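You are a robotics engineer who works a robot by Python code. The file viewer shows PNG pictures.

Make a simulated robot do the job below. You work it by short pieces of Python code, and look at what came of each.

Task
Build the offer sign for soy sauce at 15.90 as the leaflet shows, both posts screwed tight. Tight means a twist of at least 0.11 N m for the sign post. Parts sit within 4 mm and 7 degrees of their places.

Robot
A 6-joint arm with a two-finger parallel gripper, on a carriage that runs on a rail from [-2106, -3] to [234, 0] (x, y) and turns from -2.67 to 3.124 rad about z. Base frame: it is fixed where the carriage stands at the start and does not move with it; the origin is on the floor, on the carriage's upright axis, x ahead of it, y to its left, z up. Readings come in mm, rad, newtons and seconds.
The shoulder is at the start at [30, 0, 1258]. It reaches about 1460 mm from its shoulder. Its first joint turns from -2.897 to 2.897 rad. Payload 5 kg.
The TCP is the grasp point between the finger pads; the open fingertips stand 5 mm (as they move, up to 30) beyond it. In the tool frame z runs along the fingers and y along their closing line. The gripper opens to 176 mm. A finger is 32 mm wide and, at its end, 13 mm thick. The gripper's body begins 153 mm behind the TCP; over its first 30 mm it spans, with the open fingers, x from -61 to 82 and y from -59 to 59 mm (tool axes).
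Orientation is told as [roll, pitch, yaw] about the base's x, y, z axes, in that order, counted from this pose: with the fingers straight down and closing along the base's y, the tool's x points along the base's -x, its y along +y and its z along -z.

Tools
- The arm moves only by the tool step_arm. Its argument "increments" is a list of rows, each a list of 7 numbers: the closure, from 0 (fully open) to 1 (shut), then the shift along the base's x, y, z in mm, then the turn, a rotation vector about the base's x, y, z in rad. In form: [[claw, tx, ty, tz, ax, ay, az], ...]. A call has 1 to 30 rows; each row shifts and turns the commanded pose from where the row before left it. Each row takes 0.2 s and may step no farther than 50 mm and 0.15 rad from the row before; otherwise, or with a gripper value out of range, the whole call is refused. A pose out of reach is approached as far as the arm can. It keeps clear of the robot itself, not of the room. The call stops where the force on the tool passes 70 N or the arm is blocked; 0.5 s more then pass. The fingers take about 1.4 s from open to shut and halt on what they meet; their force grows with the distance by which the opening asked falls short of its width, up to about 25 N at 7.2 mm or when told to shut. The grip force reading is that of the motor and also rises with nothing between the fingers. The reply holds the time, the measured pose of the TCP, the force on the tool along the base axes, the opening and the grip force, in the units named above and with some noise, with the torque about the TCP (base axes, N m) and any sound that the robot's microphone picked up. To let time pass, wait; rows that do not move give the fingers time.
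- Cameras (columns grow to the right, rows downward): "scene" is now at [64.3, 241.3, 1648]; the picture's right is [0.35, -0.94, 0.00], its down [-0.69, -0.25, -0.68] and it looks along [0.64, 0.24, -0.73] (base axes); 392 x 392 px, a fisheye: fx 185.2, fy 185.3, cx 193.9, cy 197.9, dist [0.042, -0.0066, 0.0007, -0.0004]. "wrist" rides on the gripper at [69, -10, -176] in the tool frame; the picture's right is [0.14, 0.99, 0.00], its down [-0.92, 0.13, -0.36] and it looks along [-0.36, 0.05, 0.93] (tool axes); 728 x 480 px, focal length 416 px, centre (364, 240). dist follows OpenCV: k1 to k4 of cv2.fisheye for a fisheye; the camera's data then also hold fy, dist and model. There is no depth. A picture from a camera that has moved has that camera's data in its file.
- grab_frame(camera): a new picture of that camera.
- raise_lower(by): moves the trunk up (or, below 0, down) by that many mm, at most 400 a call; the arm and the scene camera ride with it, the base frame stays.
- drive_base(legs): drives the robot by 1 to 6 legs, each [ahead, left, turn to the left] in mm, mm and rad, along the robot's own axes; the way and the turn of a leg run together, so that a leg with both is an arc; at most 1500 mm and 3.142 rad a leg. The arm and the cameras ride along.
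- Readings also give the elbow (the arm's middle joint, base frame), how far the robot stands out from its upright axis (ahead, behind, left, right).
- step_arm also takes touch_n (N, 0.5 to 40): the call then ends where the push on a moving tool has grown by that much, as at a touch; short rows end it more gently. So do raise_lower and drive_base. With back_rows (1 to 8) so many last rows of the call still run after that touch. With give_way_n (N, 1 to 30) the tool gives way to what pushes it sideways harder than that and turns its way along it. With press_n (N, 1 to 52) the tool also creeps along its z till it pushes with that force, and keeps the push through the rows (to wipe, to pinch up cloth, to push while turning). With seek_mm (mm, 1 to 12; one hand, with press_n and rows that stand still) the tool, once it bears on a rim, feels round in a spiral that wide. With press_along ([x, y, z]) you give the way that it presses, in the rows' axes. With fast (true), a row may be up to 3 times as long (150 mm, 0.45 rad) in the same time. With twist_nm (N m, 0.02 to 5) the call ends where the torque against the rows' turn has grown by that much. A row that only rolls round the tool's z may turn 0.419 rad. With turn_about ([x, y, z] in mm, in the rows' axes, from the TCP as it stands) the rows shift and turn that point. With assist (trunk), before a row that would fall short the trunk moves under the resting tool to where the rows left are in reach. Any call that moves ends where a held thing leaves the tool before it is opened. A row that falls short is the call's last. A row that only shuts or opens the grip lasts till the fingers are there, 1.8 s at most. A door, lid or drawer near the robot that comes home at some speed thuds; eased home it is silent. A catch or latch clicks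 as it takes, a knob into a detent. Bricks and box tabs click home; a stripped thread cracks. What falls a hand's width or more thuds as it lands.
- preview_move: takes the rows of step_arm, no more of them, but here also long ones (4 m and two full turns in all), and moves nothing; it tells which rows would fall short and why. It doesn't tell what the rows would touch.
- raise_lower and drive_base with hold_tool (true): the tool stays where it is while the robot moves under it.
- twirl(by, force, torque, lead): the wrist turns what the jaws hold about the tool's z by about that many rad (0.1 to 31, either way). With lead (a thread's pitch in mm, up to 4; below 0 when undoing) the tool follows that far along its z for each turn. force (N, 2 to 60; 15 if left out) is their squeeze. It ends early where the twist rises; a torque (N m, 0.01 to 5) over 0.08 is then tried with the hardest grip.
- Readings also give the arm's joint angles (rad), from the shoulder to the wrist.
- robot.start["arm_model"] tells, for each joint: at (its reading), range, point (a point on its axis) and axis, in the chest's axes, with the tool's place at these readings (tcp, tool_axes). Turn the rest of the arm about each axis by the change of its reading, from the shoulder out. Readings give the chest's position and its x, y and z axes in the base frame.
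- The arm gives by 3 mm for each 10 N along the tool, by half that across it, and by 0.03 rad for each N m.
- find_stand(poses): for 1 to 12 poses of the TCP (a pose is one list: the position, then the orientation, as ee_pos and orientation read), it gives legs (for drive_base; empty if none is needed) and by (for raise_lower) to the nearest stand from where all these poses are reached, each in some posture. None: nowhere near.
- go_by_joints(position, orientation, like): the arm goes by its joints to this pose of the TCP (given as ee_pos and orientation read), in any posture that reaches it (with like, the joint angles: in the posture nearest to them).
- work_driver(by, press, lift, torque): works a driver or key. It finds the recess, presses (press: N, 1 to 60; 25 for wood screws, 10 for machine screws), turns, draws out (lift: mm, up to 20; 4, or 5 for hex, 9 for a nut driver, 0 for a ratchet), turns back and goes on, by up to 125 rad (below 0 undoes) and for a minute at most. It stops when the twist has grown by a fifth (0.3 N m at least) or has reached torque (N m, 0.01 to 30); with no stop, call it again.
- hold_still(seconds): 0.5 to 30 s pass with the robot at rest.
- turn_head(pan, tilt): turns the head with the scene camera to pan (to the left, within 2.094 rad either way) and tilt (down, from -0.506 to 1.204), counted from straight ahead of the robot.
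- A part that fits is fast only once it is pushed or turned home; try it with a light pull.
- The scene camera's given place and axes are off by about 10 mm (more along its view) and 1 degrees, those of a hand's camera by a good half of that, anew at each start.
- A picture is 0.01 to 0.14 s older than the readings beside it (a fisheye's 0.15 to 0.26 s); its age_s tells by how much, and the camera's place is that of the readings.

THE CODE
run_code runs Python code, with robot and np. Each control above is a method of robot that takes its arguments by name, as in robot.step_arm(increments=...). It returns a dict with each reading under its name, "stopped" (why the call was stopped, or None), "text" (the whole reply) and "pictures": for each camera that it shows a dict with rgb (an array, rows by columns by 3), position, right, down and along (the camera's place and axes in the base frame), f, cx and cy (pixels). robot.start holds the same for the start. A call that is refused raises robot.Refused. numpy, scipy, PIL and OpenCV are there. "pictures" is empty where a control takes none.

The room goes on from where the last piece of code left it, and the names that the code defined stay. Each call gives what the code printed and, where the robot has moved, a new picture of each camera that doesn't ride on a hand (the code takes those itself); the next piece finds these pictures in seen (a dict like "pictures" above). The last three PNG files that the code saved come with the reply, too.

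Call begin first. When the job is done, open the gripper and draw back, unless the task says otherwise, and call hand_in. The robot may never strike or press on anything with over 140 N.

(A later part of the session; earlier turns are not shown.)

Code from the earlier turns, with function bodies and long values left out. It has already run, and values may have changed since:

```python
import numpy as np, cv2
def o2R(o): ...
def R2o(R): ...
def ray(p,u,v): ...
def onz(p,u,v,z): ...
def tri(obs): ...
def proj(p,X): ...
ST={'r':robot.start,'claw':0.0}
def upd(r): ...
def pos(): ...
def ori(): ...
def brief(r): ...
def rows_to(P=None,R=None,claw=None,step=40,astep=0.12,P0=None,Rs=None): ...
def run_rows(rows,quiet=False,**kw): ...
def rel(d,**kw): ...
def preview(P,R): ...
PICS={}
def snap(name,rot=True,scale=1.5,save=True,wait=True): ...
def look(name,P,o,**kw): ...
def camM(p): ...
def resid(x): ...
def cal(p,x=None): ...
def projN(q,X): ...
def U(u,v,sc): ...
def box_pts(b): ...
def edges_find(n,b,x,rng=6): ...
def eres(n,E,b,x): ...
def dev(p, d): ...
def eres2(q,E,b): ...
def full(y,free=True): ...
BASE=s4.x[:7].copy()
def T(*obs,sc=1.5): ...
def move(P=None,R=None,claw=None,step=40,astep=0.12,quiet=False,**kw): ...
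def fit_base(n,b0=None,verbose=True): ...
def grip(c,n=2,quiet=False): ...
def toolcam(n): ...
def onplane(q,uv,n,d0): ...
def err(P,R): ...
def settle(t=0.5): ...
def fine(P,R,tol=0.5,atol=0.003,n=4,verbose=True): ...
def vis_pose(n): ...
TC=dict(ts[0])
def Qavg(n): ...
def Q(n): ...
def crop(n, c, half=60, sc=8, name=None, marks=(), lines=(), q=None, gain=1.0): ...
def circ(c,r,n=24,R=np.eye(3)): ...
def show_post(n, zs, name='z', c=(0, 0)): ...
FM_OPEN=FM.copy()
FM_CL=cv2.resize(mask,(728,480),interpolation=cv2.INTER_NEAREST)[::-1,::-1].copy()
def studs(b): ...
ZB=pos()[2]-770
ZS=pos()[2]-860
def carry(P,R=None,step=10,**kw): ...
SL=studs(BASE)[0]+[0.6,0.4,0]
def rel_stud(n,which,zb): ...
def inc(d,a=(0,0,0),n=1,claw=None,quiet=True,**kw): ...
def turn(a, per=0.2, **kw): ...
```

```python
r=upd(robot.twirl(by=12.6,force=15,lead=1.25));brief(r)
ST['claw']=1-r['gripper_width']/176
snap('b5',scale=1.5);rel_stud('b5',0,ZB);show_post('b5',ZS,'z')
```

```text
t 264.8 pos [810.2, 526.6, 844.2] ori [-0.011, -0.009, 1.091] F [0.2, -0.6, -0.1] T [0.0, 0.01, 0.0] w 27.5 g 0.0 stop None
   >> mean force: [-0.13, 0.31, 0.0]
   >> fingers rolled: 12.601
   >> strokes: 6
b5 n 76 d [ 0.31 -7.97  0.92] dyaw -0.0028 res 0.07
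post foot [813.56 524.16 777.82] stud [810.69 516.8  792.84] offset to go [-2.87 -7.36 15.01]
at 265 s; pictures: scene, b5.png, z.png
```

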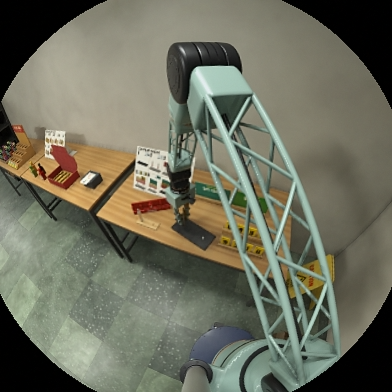

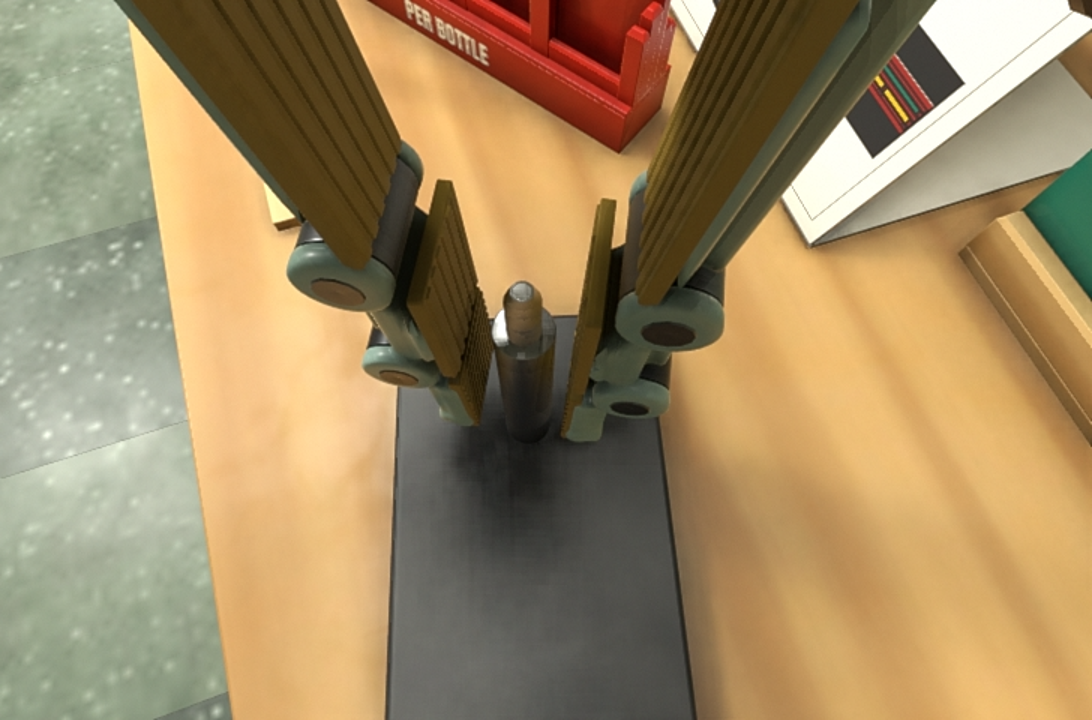

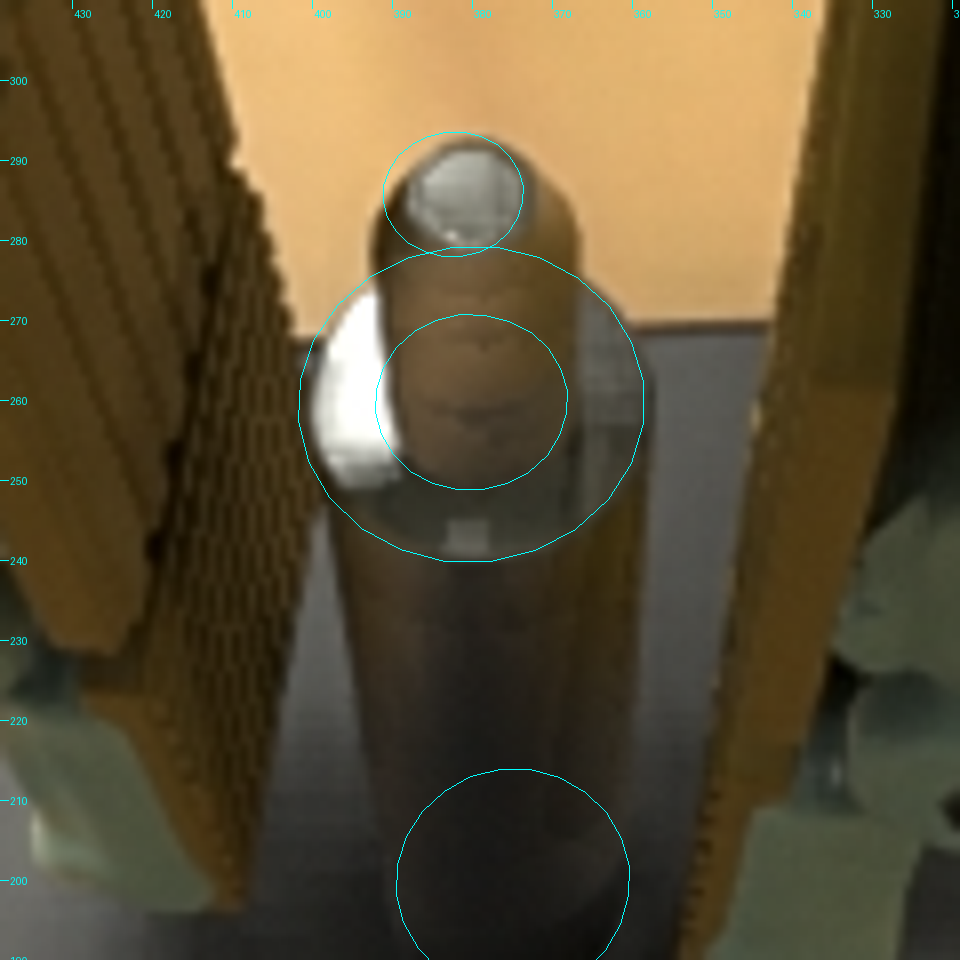

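```python
move([810.3,525.2,845],[0,0,1.091],quiet=True);brief(settle())
r=upd(robot.twirl(by=25,force=15,lead=1.25,torque=0.16));brief(r)
ST['claw']=1-r['gripper_width']/176
snap('b6',scale=1.5);rel_stud('b6',0,ZB);show_post('b6',ZS,'z')
```

```text
t 266.3 pos [810.7, 523.6, 846.1] ori [0.001, 0.001, 1.092] F [0.2, 0.2, 1.4] T [0.01, 0.01, 0.01] w 27.5 g 0.1 stop None
   >> mean force: [0.06, -0.31, -0.09]
t 308.2 pos [811.2, 525.2, 844.6] ori [0.002, -0.011, 0.868] F [-1.2, -0.1, 0.0] T [-0.01, 0.01, -0.03] w 27.5 g 0.0 stop the twist at the wrist rose to the torque asked for
   >> mean force: [0.03, 0.1, -0.1]
   >> fingers rolled: 10.402
   >> strokes: 6
   >> stopped: the twist at the wrist rose to the torque asked for
b6 n 78 d [-0.54 -3.04 -0.52] dyaw -0.0033 res 0.05
post foot [811.5  526.51 775.23] stud [809.88 521.72 791.4 ] offset to go [-1.62 -4.79 16.17]
at 309 s; pictures: scene, b6.png, z.png
```

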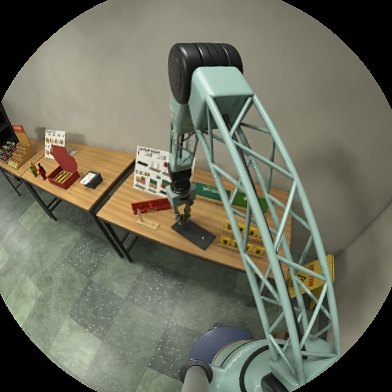

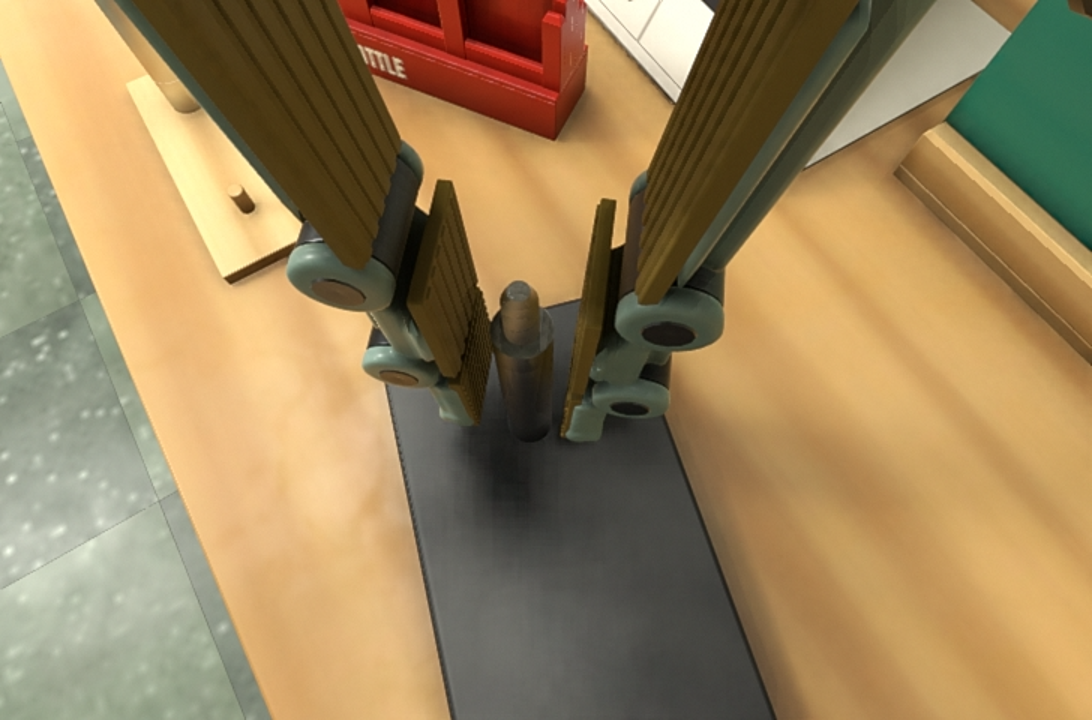

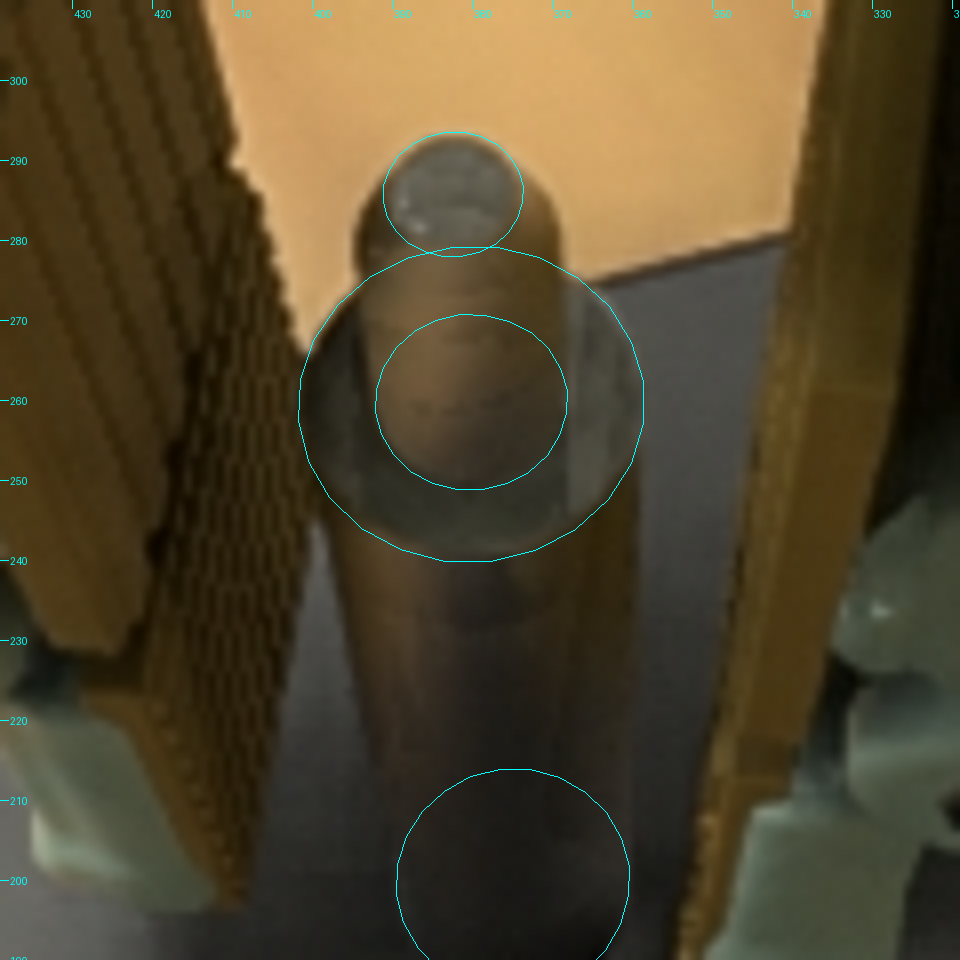

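```python
def ft(n=10):
    Fs=[];Ts=[]
    for i in range(n):
        r=upd(robot.hold_still(seconds=0.5));Fs.append(r['mean force']);Ts.append(r['torque'])
    return np.mean(Fs,0),np.mean(Ts,0)
def check_tight(goal=0.15,step=0.01,nmax=25):
    F_,T0=ft(16);print('open',F_,np.round(T0,3).tolist())
    grip(1.0,4,quiet=True)
    F_,T_=ft();print('shut',F_,np.round(T_-T0,3).tolist(),ST['r']['orientation'])
    for i in range(nmax):
        inc([0,0,0],[0,0,-step]);F_,T_=ft()
        print(i,F_,np.round(T_-T0,3).tolist(),ST['r']['orientation'])
        if T_[2]-T0[2]>=goal: break
    return T_[2]-T0[2]
check_tight(0.15,0.006,8)
```

```text
open [-0.06 -0.04 -0.07] [-0.003, 0.003, -0.006]
shut [ 0.05 -0.21 -0.06] [-0.003, -0.007, -0.019] [0.002, -0.011, 0.867]
0 [ 0.17 -0.26 -0.05] [-0.001, -0.014, 0.139] [0.004, -0.01, 0.862]
1 [0.11 0.13 0.07] [0.005, -0.014, 0.114] [0.004, -0.01, 0.862]
2 [ 0.22 -0.13  0.06] [-0.003, -0.008, 0.165] [0.003, -0.009, 0.859]
at 340 s; pictures: scene
```

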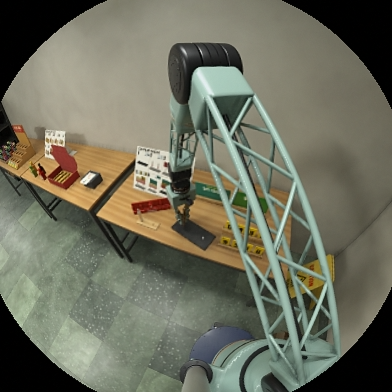

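```python
inc([0,0,0],[0,0,0.008]);grip(0.86,2,quiet=True);grip(0.7,2,quiet=True)
move(pos()+[0,0,90],step=15,quiet=True)
move([800,520,950],[0,0,0],quiet=True);settle()
FM=FM_OPEN
grip(0,3,quiet=True)
look('f1',[750,500,950],[0,0,-0.286],scale=2);fit_base('f1')
grip(0.7,3,quiet=True)
move([752.5,771.6,950],[0,0,0],quiet=True);settle()
move([752.5,771.6,880],[0,0,0],step=15,quiet=True);settle()
move([752.5,771.6,838],[0,0,0],step=10,quiet=True);settle()
p=snap('a8',save=False);print(pos(),ST['r']['orientation'])
show_post('a8',pos()[2]-860)
```

```text
f1 [750.2 501.  950.1] [-0.002, 0.006, -0.288]
f1 n 140 d [ 0.86 -1.14  1.11] dyaw -0.0018 res 0.06
[751.9 772.8 837.7] [-0.002, -0.002, 0.007]
at 359 s; pictures: scene, f1.png, z.png
```

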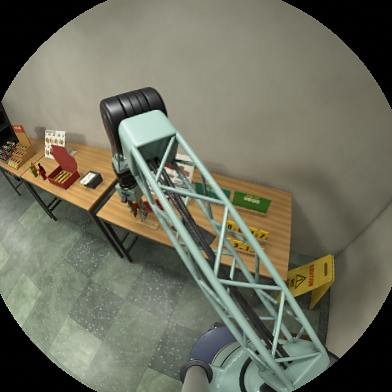

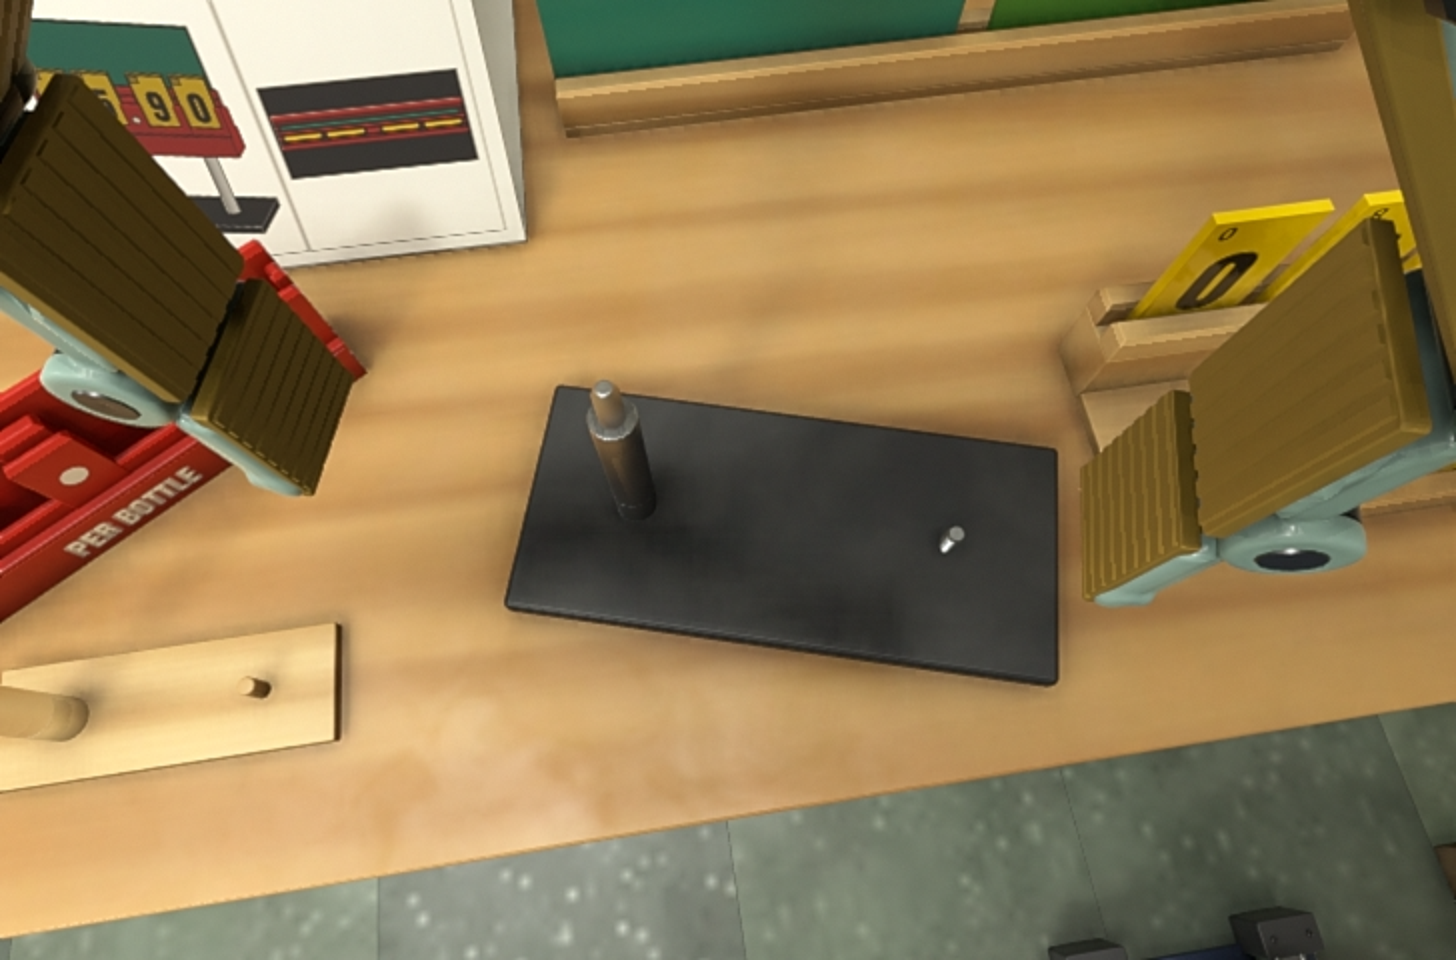

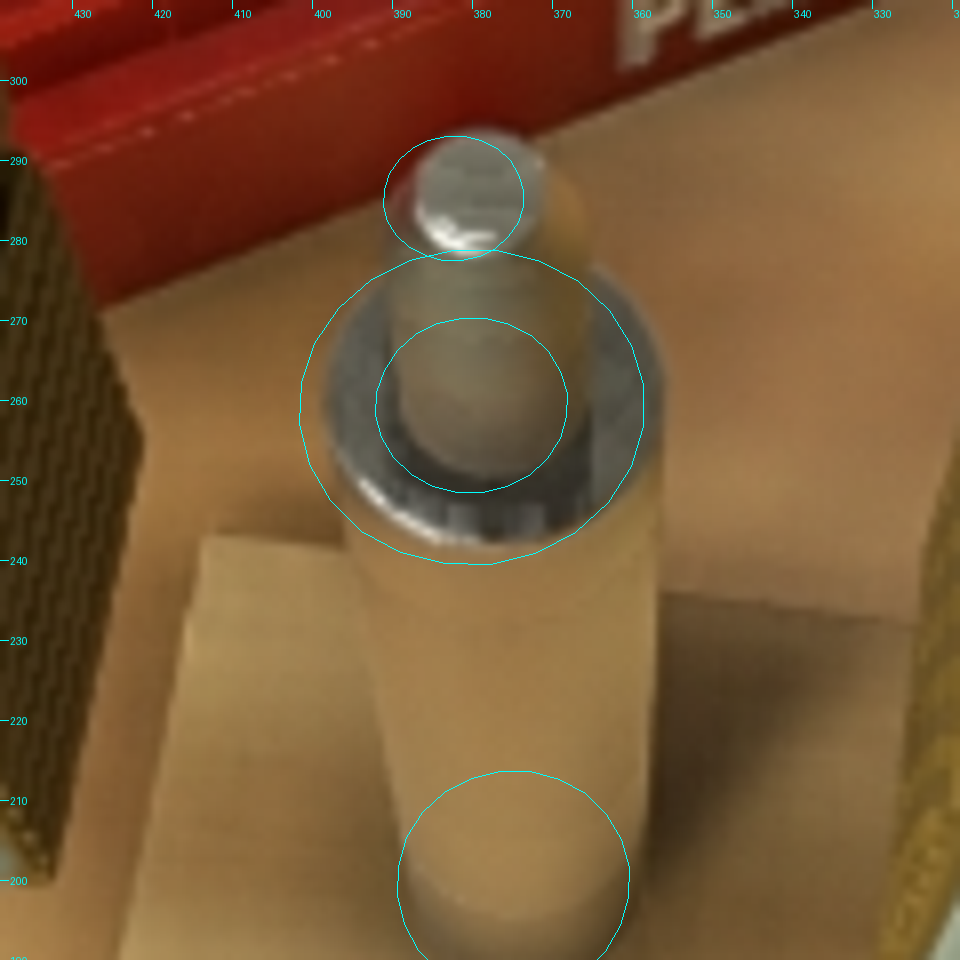

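```python
inc([0.4,-1.2,0]);settle()
grip(0.86,2,quiet=True);r=grip(1.0,4)
ZB=pos()[2]-770;ZS=pos()[2]-860;print(ZB)
carry(pos()+[0,0,34],step=3,touch_n=10);settle()
FM=FM_CL
carry([742,560,792+ZB+12],[0,0,0],step=8)
carry([742,470,792+ZB+12],[0,0,0],step=8)
SR=studs(BASE)[1]+[0.6,0.0,0]
carry([SR[0],SR[1],792+ZB+10],[0,0,0],step=8);brief(settle())
snap('b7',scale=2)
d=rel_stud('b7',1,ZB);show_post('b7',ZS,'z2')
```

```text
t 362.3 pos [753.1, 771.3, 837.9] ori [0.007, 0.002, 0.007] F [0.3, 0.9, -0.3] T [0.0, -0.01, 0.02] w 18.1 g 24.7 stop None
   >> mean force: [-0.24, -0.03, 0.03]
   >> joints allow a turn about the tool's z of: [1.92, -3.84]
67.89999999999998
t 377.6 pos [772.1, 391.7, 869.2] ori [0.003, -0.007, 0.007] F [0.2, -0.6, -1.4] T [0.0, 0.03, -0.01] w 18.1 g 23.9 stop None
   >> mean force: [0.59, -0.44, -0.7]
b7 n 102 d [0.72 0.08 0.26] dyaw -0.0034 res 0.04
post foot [772.73 390.9  800.36] stud [771.18 390.66 792.18] offset to go [-1.55 -0.24 -8.18]
at 378 s; pictures: scene, b7.png, z2.png
```

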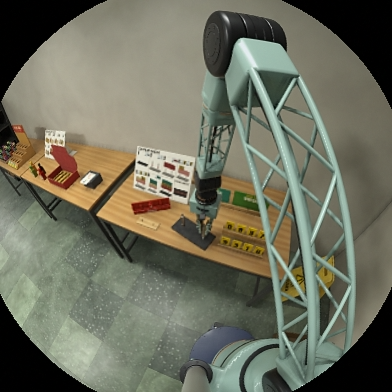

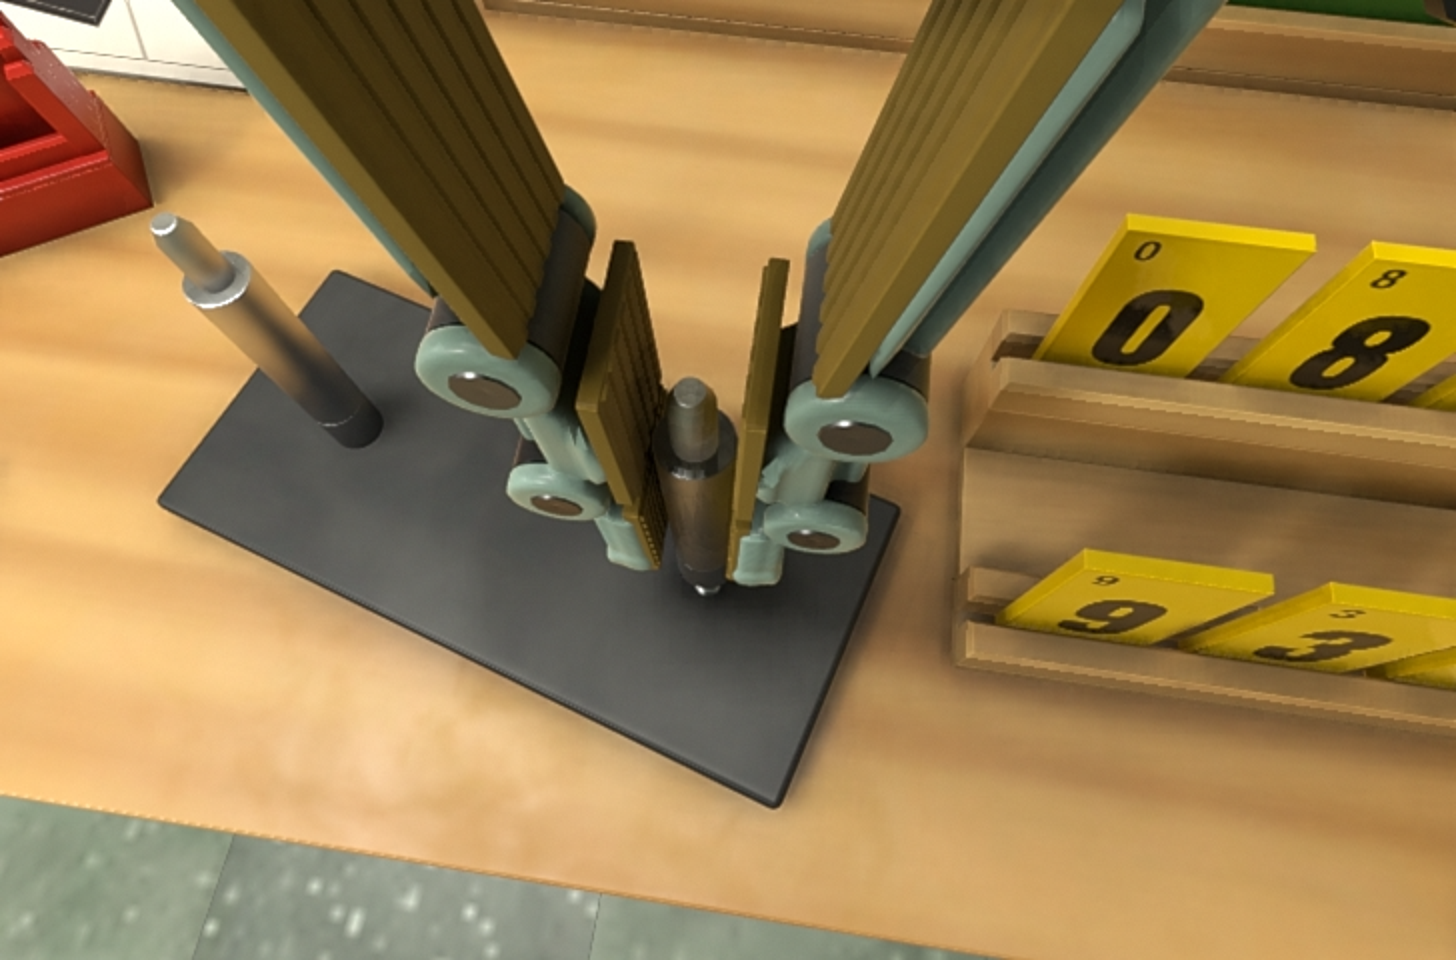

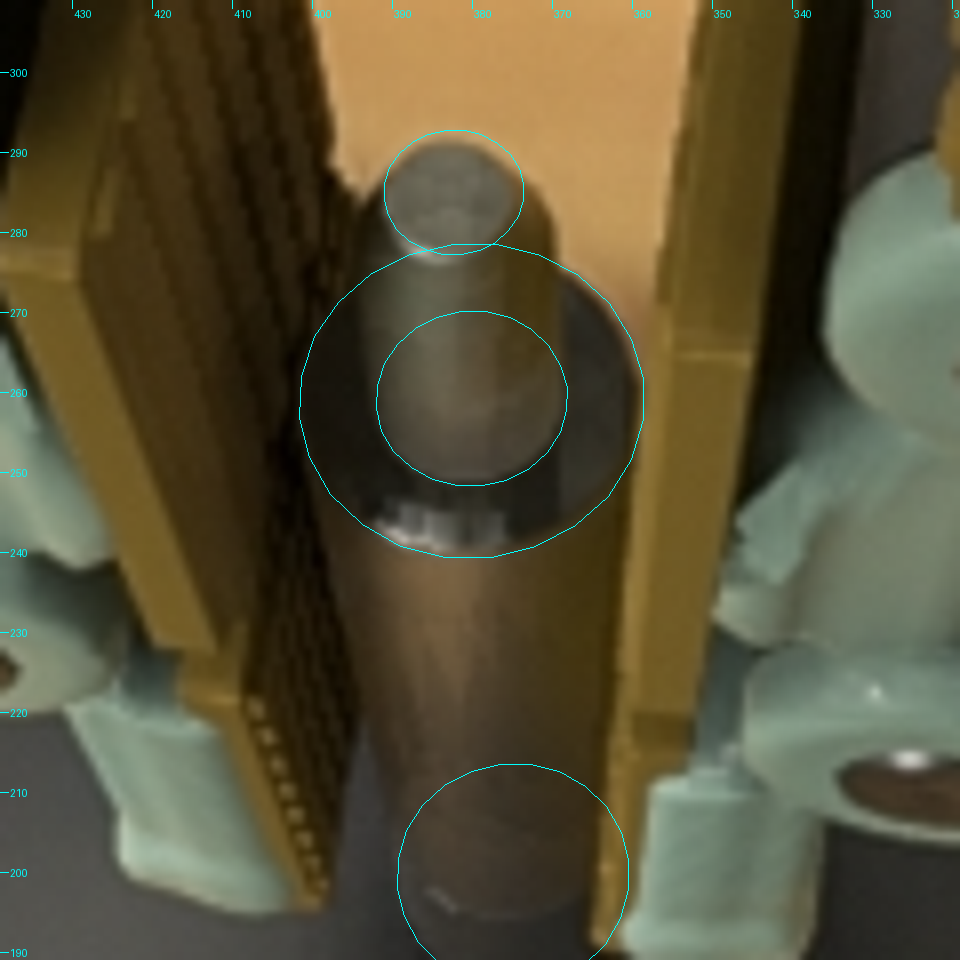

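```python
inc([-1.2,-0.2,-5],[-0.003,0.005,0],n=2);settle()
for i in range(4):
    snap('b8',save=False);d=rel_stud('b8',1,ZB)
    if np.linalg.norm(d[:2])<0.7: break
    inc([d[0]*.8,d[1]*.8,0]);settle()
print(pos(),ST['r']['orientation'])
r=inc([0,0,-20],n=20,touch_n=4,quiet=False)
brief(settle(1));snap('b9',scale=1.5);d=rel_stud('b9',1,ZB)
if d[2]>8:
    r=run_rows([[1,0,0,0,0,0,0]]*4,press_n=4)
    r=turn(1.0,press_n=4,twist_nm=0.15)
    r=turn(1.0,press_n=4,twist_nm=0.15)
    brief(settle(1))
```

```text
b8 n 103 d [-1.15  0.29  0.87] dyaw -0.0023 res 0.04
post foot [769.07 390.29 796.95] stud [769.4  390.84 792.79] offset to go [ 0.33  0.55 -4.16]
[770.6 388.5 864. ] [0.001, 0.004, 0.007]
t 383.6 pos [770.1, 391.5, 848.2] ori [0.001, 0.004, 0.007] F [0.6, 0.6, -0.7] T [-0.03, 0.0, -0.02] w 18.1 g 24.9 stop stopped in row 16: the force on the tool changed by as much as was asked; the commanded pose now lies on the row's line, as far along as the tool got
   >> joints allow a turn about the tool's z of: [2.443, -3.665]
   >> stopped in row 16: the force on the tool changed by as much as was asked; the commanded pose now lies on the row's line, as far along as the tool got
t 384.6 pos [770.1, 391.5, 848.2] ori [0.001, 0.004, 0.007] F [1.8, 1.5, -0.8] T [0.02, -0.01, -0.03] w 18.1 g 24.2 stop None
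   >> mean force: [0.45, 0.6, 0.04]
b9 n 105 d [ 1.74 -0.45  0.48] dyaw -0.0033 res 0.04
post foot [772.25 390.22 781.08] stud [772.22 390.13 792.4 ] offset to go [-0.03 -0.09 11.32]
t 386.1 pos [770.2, 391.5, 848.2] ori [0.001, 0.004, 0.007] F [-1.2, -0.2, 2.4] T [-0.01, 0.03, 0.02] w 18.1 g 24.6 stop None
   >> mean force: [0.08, 0.37, 2.95]
   >> joints allow a turn about the tool's z of: [2.443, -3.665]
t 387.6 pos [770.2, 391.5, 848.0] ori [0.0, 0.002, -0.993] F [0.0, 0.8, 3.0] T [0.01, 0.02, 0.02] w 18.1 g 24.8 stop None
   >> joints allow a turn about the tool's z of: [1.396, -4.538]
t 389.1 pos [770.2, 391.6, 847.8] ori [0.001, 0.001, -1.995] F [0.2, 0.1, 2.5] T [-0.02, 0.0, 0.01] w 18.1 g 24.5 stop None
   >> joints allow a turn about the tool's z of: [0.349, -5.585]
t 390.1 pos [770.2, 391.6, 847.8] ori [0.001, 0.001, -1.995] F [1.0, 0.4, 2.9] T [0.0, 0.01, 0.01] w 18.1 g 24.7 stop None
   >> mean force: [0.39, 0.56, 3.09]
at 390 s; pictures: scene, b9.png
```

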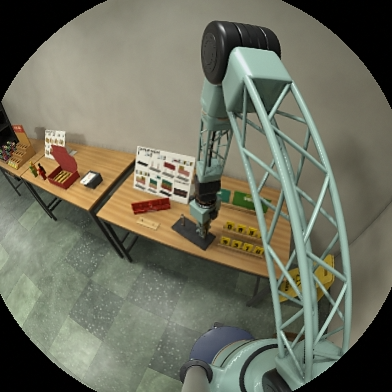

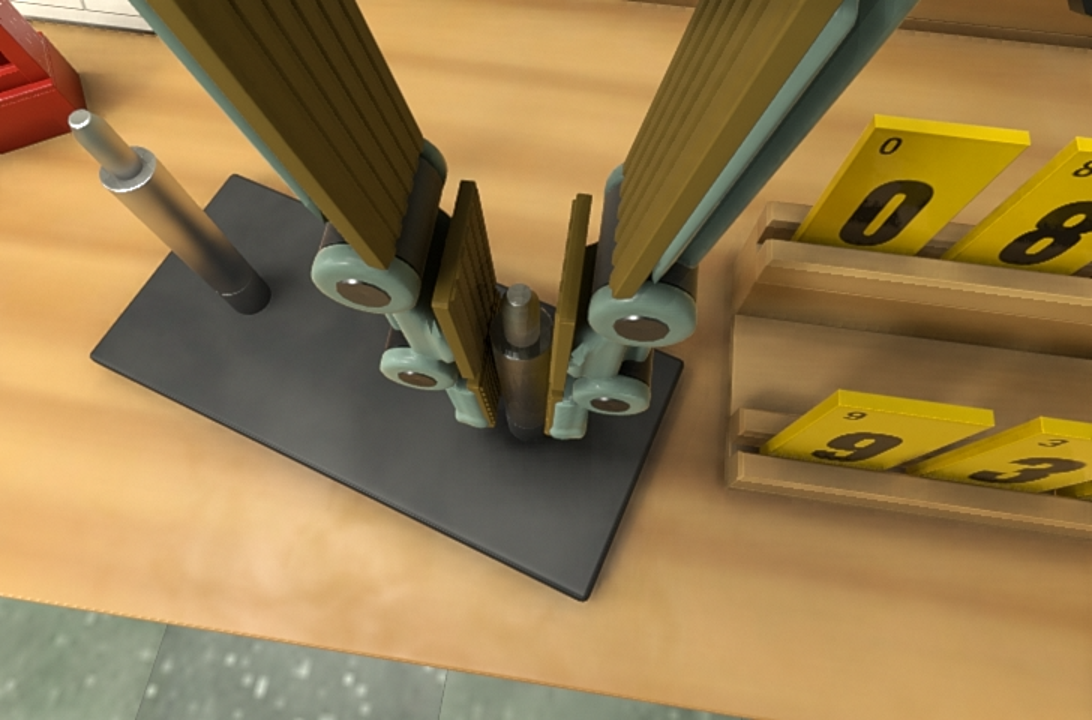

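```python
r=upd(robot.twirl(by=12.6,force=15,lead=1.25,torque=0.16));brief(r)
ST['claw']=1-r['gripper_width']/176
if not r['stopped']:
    move([770.8,390.8,pos()[2]],[0,0,r['orientation'][2]],quiet=True);brief(settle())
    r=upd(robot.twirl(by=20,force=15,lead=1.25,torque=0.16));brief(r)
    ST['claw']=1-r['gripper_width']/176
snap('b10',scale=1.5);show_post('b10',ZS,'z')
```

```text
t 441.4 pos [771.9, 391.6, 844.2] ori [-0.003, -0.008, 1.103] F [0.7, -0.4, 0.5] T [0.03, 0.0, 0.01] w 27.9 g 0.1 stop None
   >> mean force: [0.16, 0.0, 0.0]
   >> fingers rolled: 12.601
   >> strokes: 6
t 442.6 pos [770.4, 389.9, 845.5] ori [-0.003, 0.005, 1.103] F [0.8, 0.7, -1.1] T [0.01, 0.01, -0.04] w 27.9 g 0.0 stop None
   >> mean force: [0.03, 0.22, 0.02]
t 484.6 pos [770.7, 390.6, 841.7] ori [-0.005, -0.002, 0.668] F [0.1, 0.4, -0.4] T [0.0, 0.01, -0.03] w 27.9 g 0.1 stop the twist at the wrist rose to the torque asked for
   >> mean force: [-0.12, -0.03, -0.12]
   >> fingers rolled: 10.385
   >> strokes: 6
   >> stopped: the twist at the wrist rose to the torque asked for
at 485 s; pictures: scene, b10.png, z.png
```

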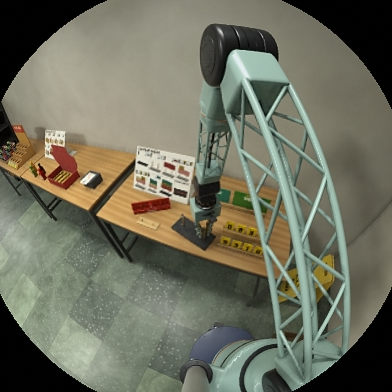

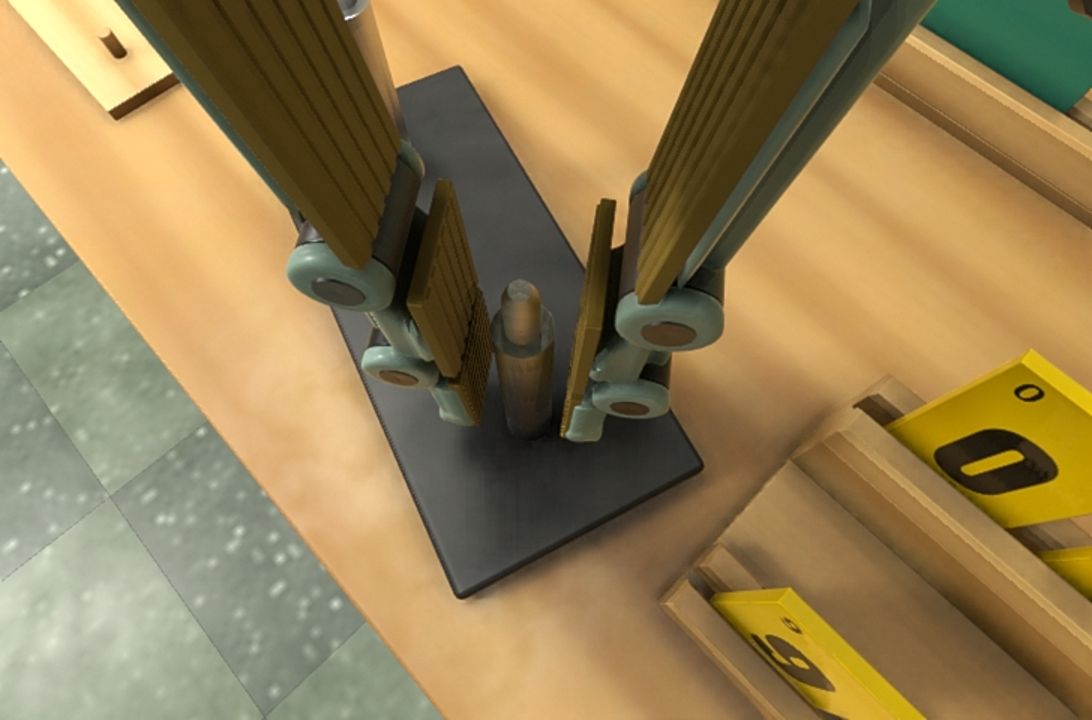

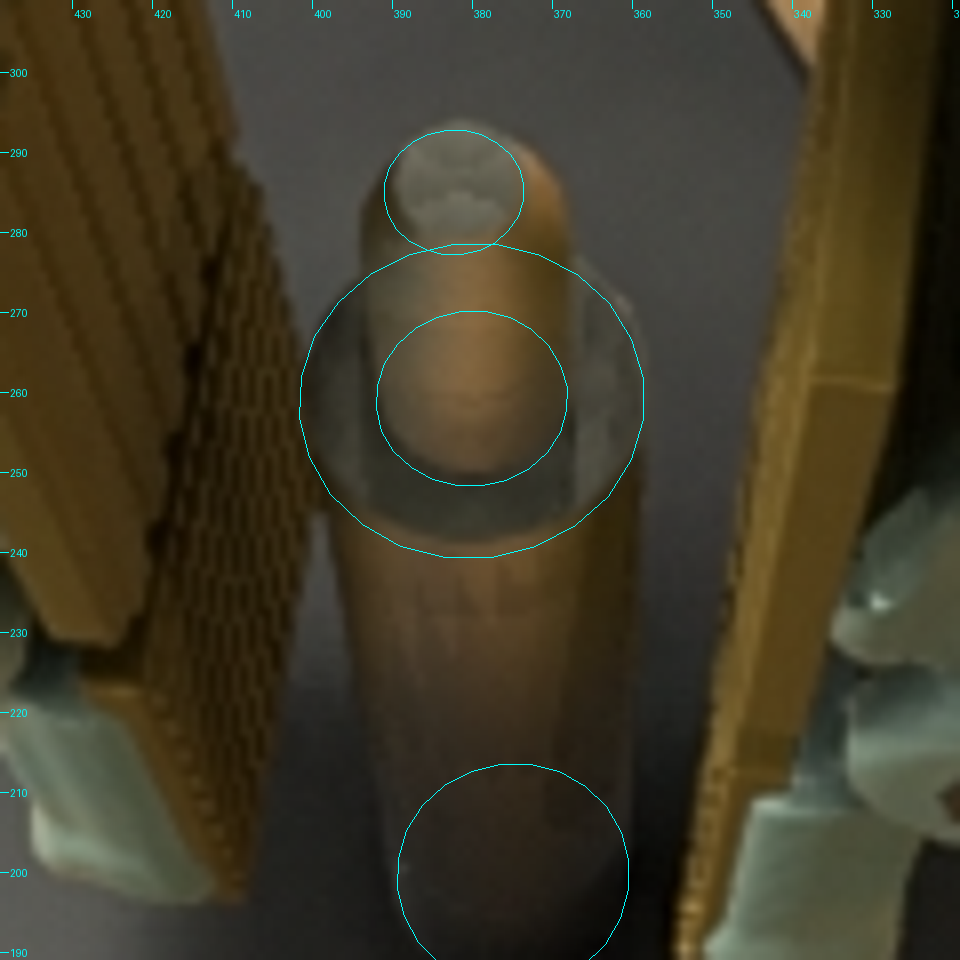

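```python
tq=check_tight(0.15,0.005,8)
inc([0,0,0],[0,0,0.008]);grip(0.86,2,quiet=True);grip(0.7,2,quiet=True)
move(pos()+[0,0,100],step=15,quiet=True)
move([790,450,960],[0,0,0],quiet=True);settle()
FM=FM_OPEN
grip(0,3,quiet=True)
look('f2',[730,475,950],[0,-0.15,-0.286],scale=2);print(ST['r']['joint angles']);b1=fit_base('f2')
look('f3',[810,500,950],[0,0,-1.4],scale=2);b2=fit_base('f3')
```

```text
open [ 0.01 -0.09 -0.04] [-0.006, 0.001, 0.001]
shut [-0.08  0.04 -0.01] [0.004, 0.001, -0.021] [-0.005, -0.002, 0.668]
0 [ 0.03  0.1  -0.01] [0.007, 0.009, -0.005] [-0.005, -0.002, 0.668]
1 [ 0.01 -0.03  0.09] [0.003, 0.002, 0.136] [-0.005, 0.0, 0.662]
2 [0.09 0.01 0.04] [0.003, 0.002, 0.093] [-0.005, 0.0, 0.662]
3 [0.03 0.07 0.06] [-0.001, 0.01, 0.171] [-0.005, -0.001, 0.659]
f2 [729.3 473.9 948.7] [0.001, -0.146, -0.287]
[-0.824, 0.73, 0.0, 2.072, -0.45, 0.304, 1.538]
f2 n 129 d [0.79 1.42 1.65] dyaw -0.0039 res 0.07
f3 [811.3 499.6 950.5] [0.0, -0.001, -1.401]
f3 n 139 d [ 0.53 -0.08  0.37] dyaw -0.0041 res 0.02
at 535 s; pictures: scene, f2.png, f3.png
```

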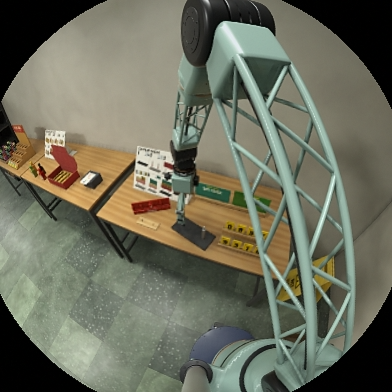

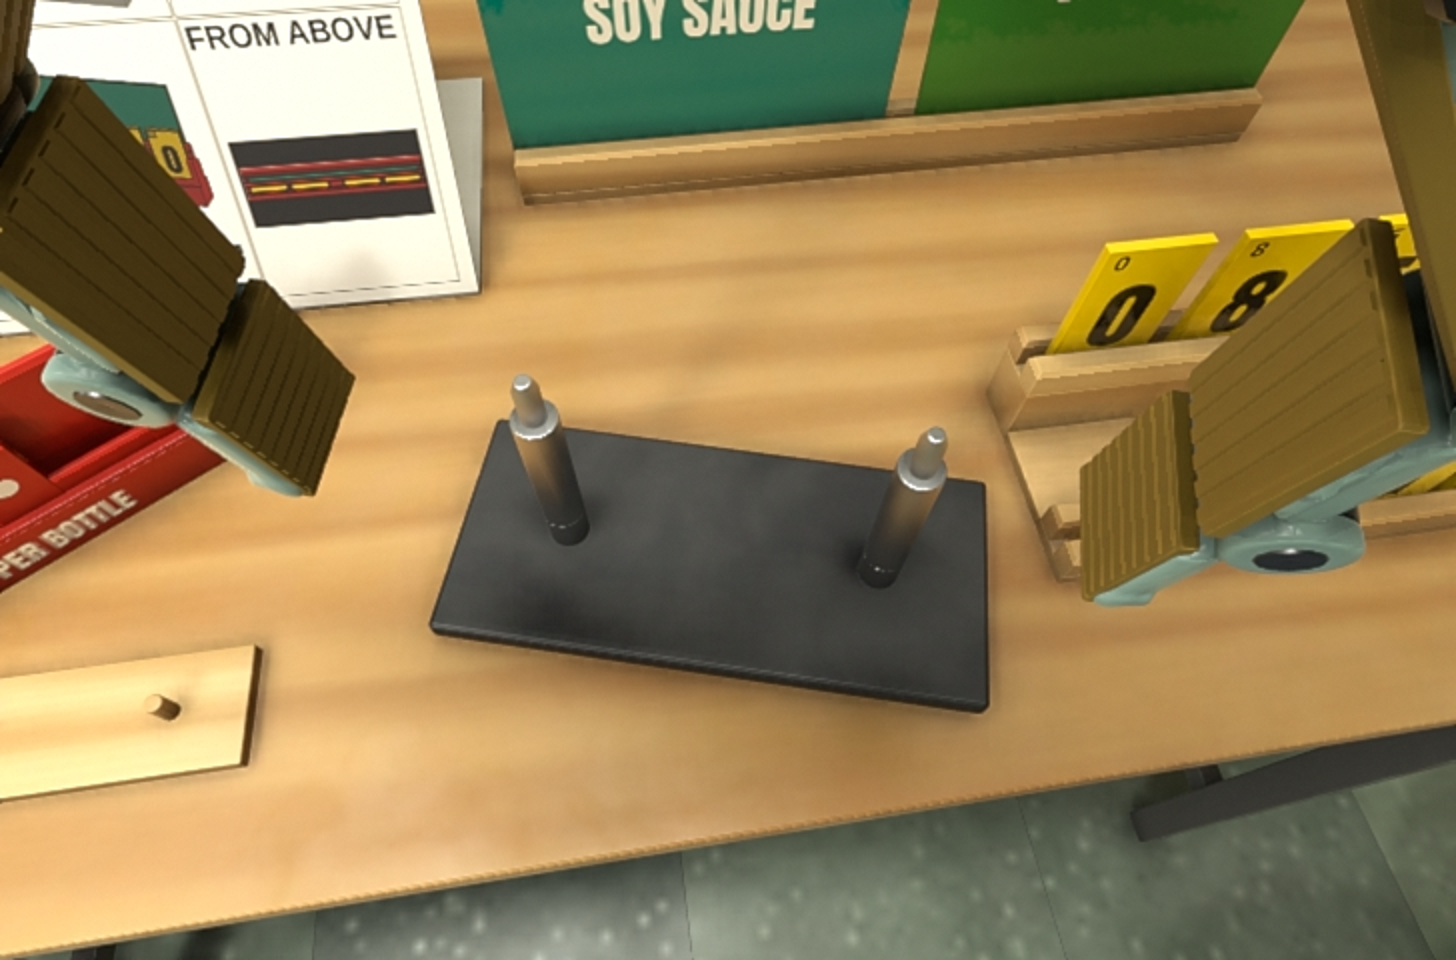

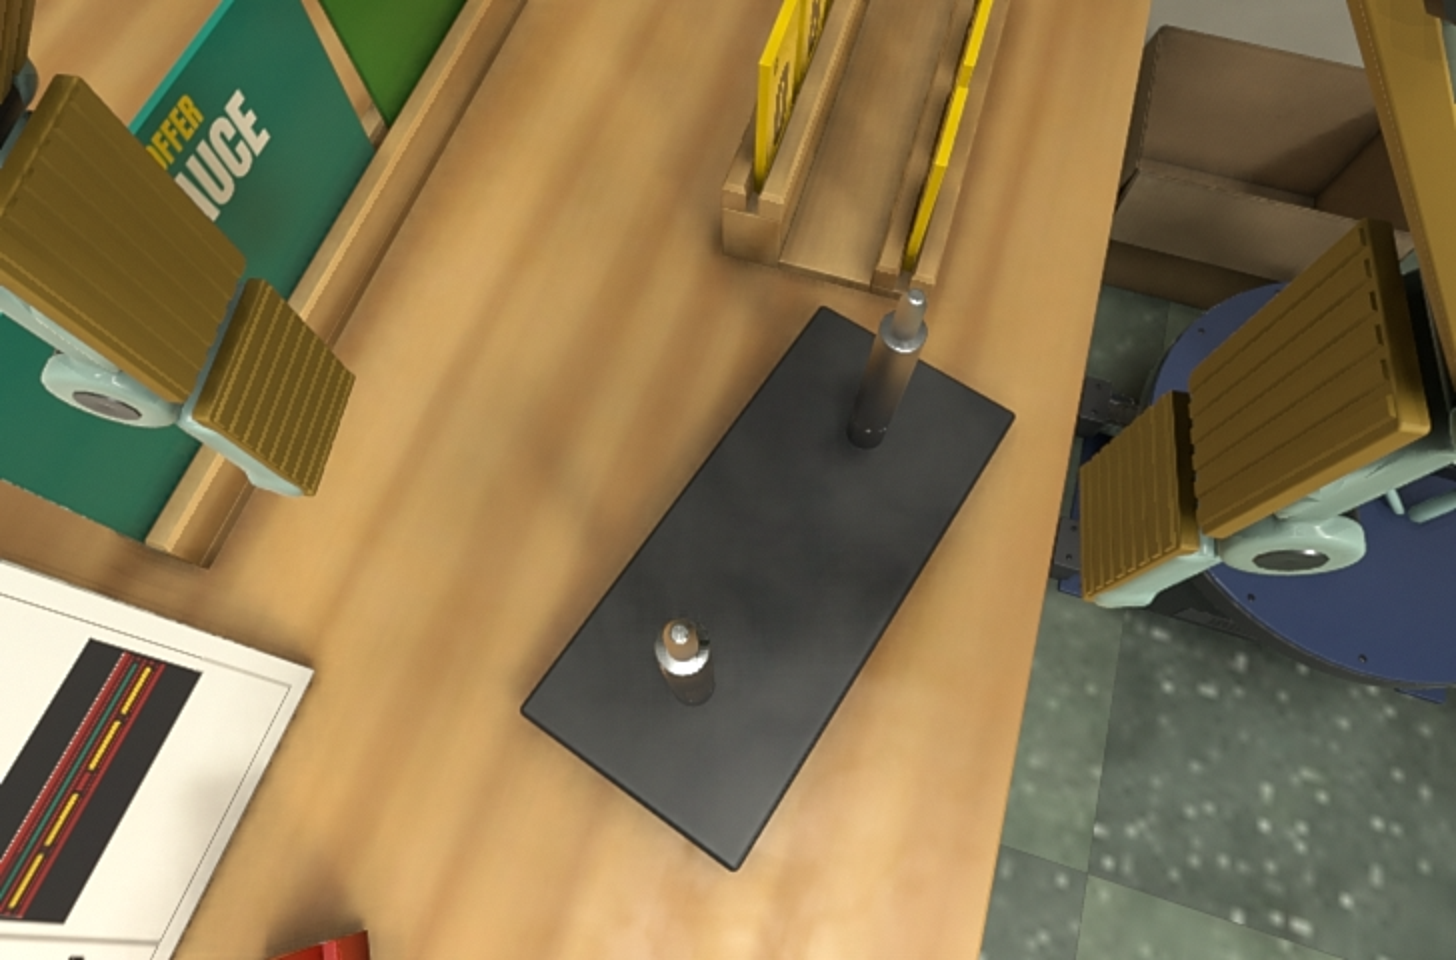

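```python
print(T(('f2',522,382),('f3',680,633),sc=2),T(('f2',937,433),('f3',917,296),sc=2))
print(T(('f2',534,419),('f3',683,650),sc=2),T(('f2',921,468),('f3',903,331),sc=2))
BASE=BASE+[0.6,0.2,-0.0038,0,0,0,0]
ry=0.568;rc=np.array([856,759,0]);rx_=np.array([np.cos(ry),np.sin(ry),0]);ry_=np.array([-np.sin(ry),np.cos(ry),0])
move([820,640,980],[0,0,0],quiet=True)
look('r1',rc+[0,0,900]+rx_*0,[0,0,ry],scale=2)
look('r2',rc+[0,0,890]+rx_*80,[0,0,ry],scale=2)
print(ST['r']['joint angles'])
move(rc+[0,0,900],[0,0,ry],quiet=True)
look('r3',rc+[0,0,890]-ry_*110-rx_*16,[0,0,ry+np.pi/2],scale=2)
```

```text
(array([810.76, 524.85, 888.58]), [0.42, 0.42]) (array([770.96, 390.83, 889.06]), [0.09, 0.09])
(array([810.94, 525.37, 865.58]), [0.04, 0.04]) (array([771.23, 390.87, 866.2 ]), [0.27, 0.27])
r1 [856.3 758.8 900.4] [0.004, -0.003, 0.57]
r2 [923.1 803.3 889.6] [-0.001, 0.0, 0.567]
[-0.859, 1.246, 0.0, 0.843, -0.002, 1.054, 0.29]
r3 [902.4 657.2 888.7] [-0.001, 0.012, 2.143]
at 548 s; pictures: scene, r1.png, r2.png, r3.png
```

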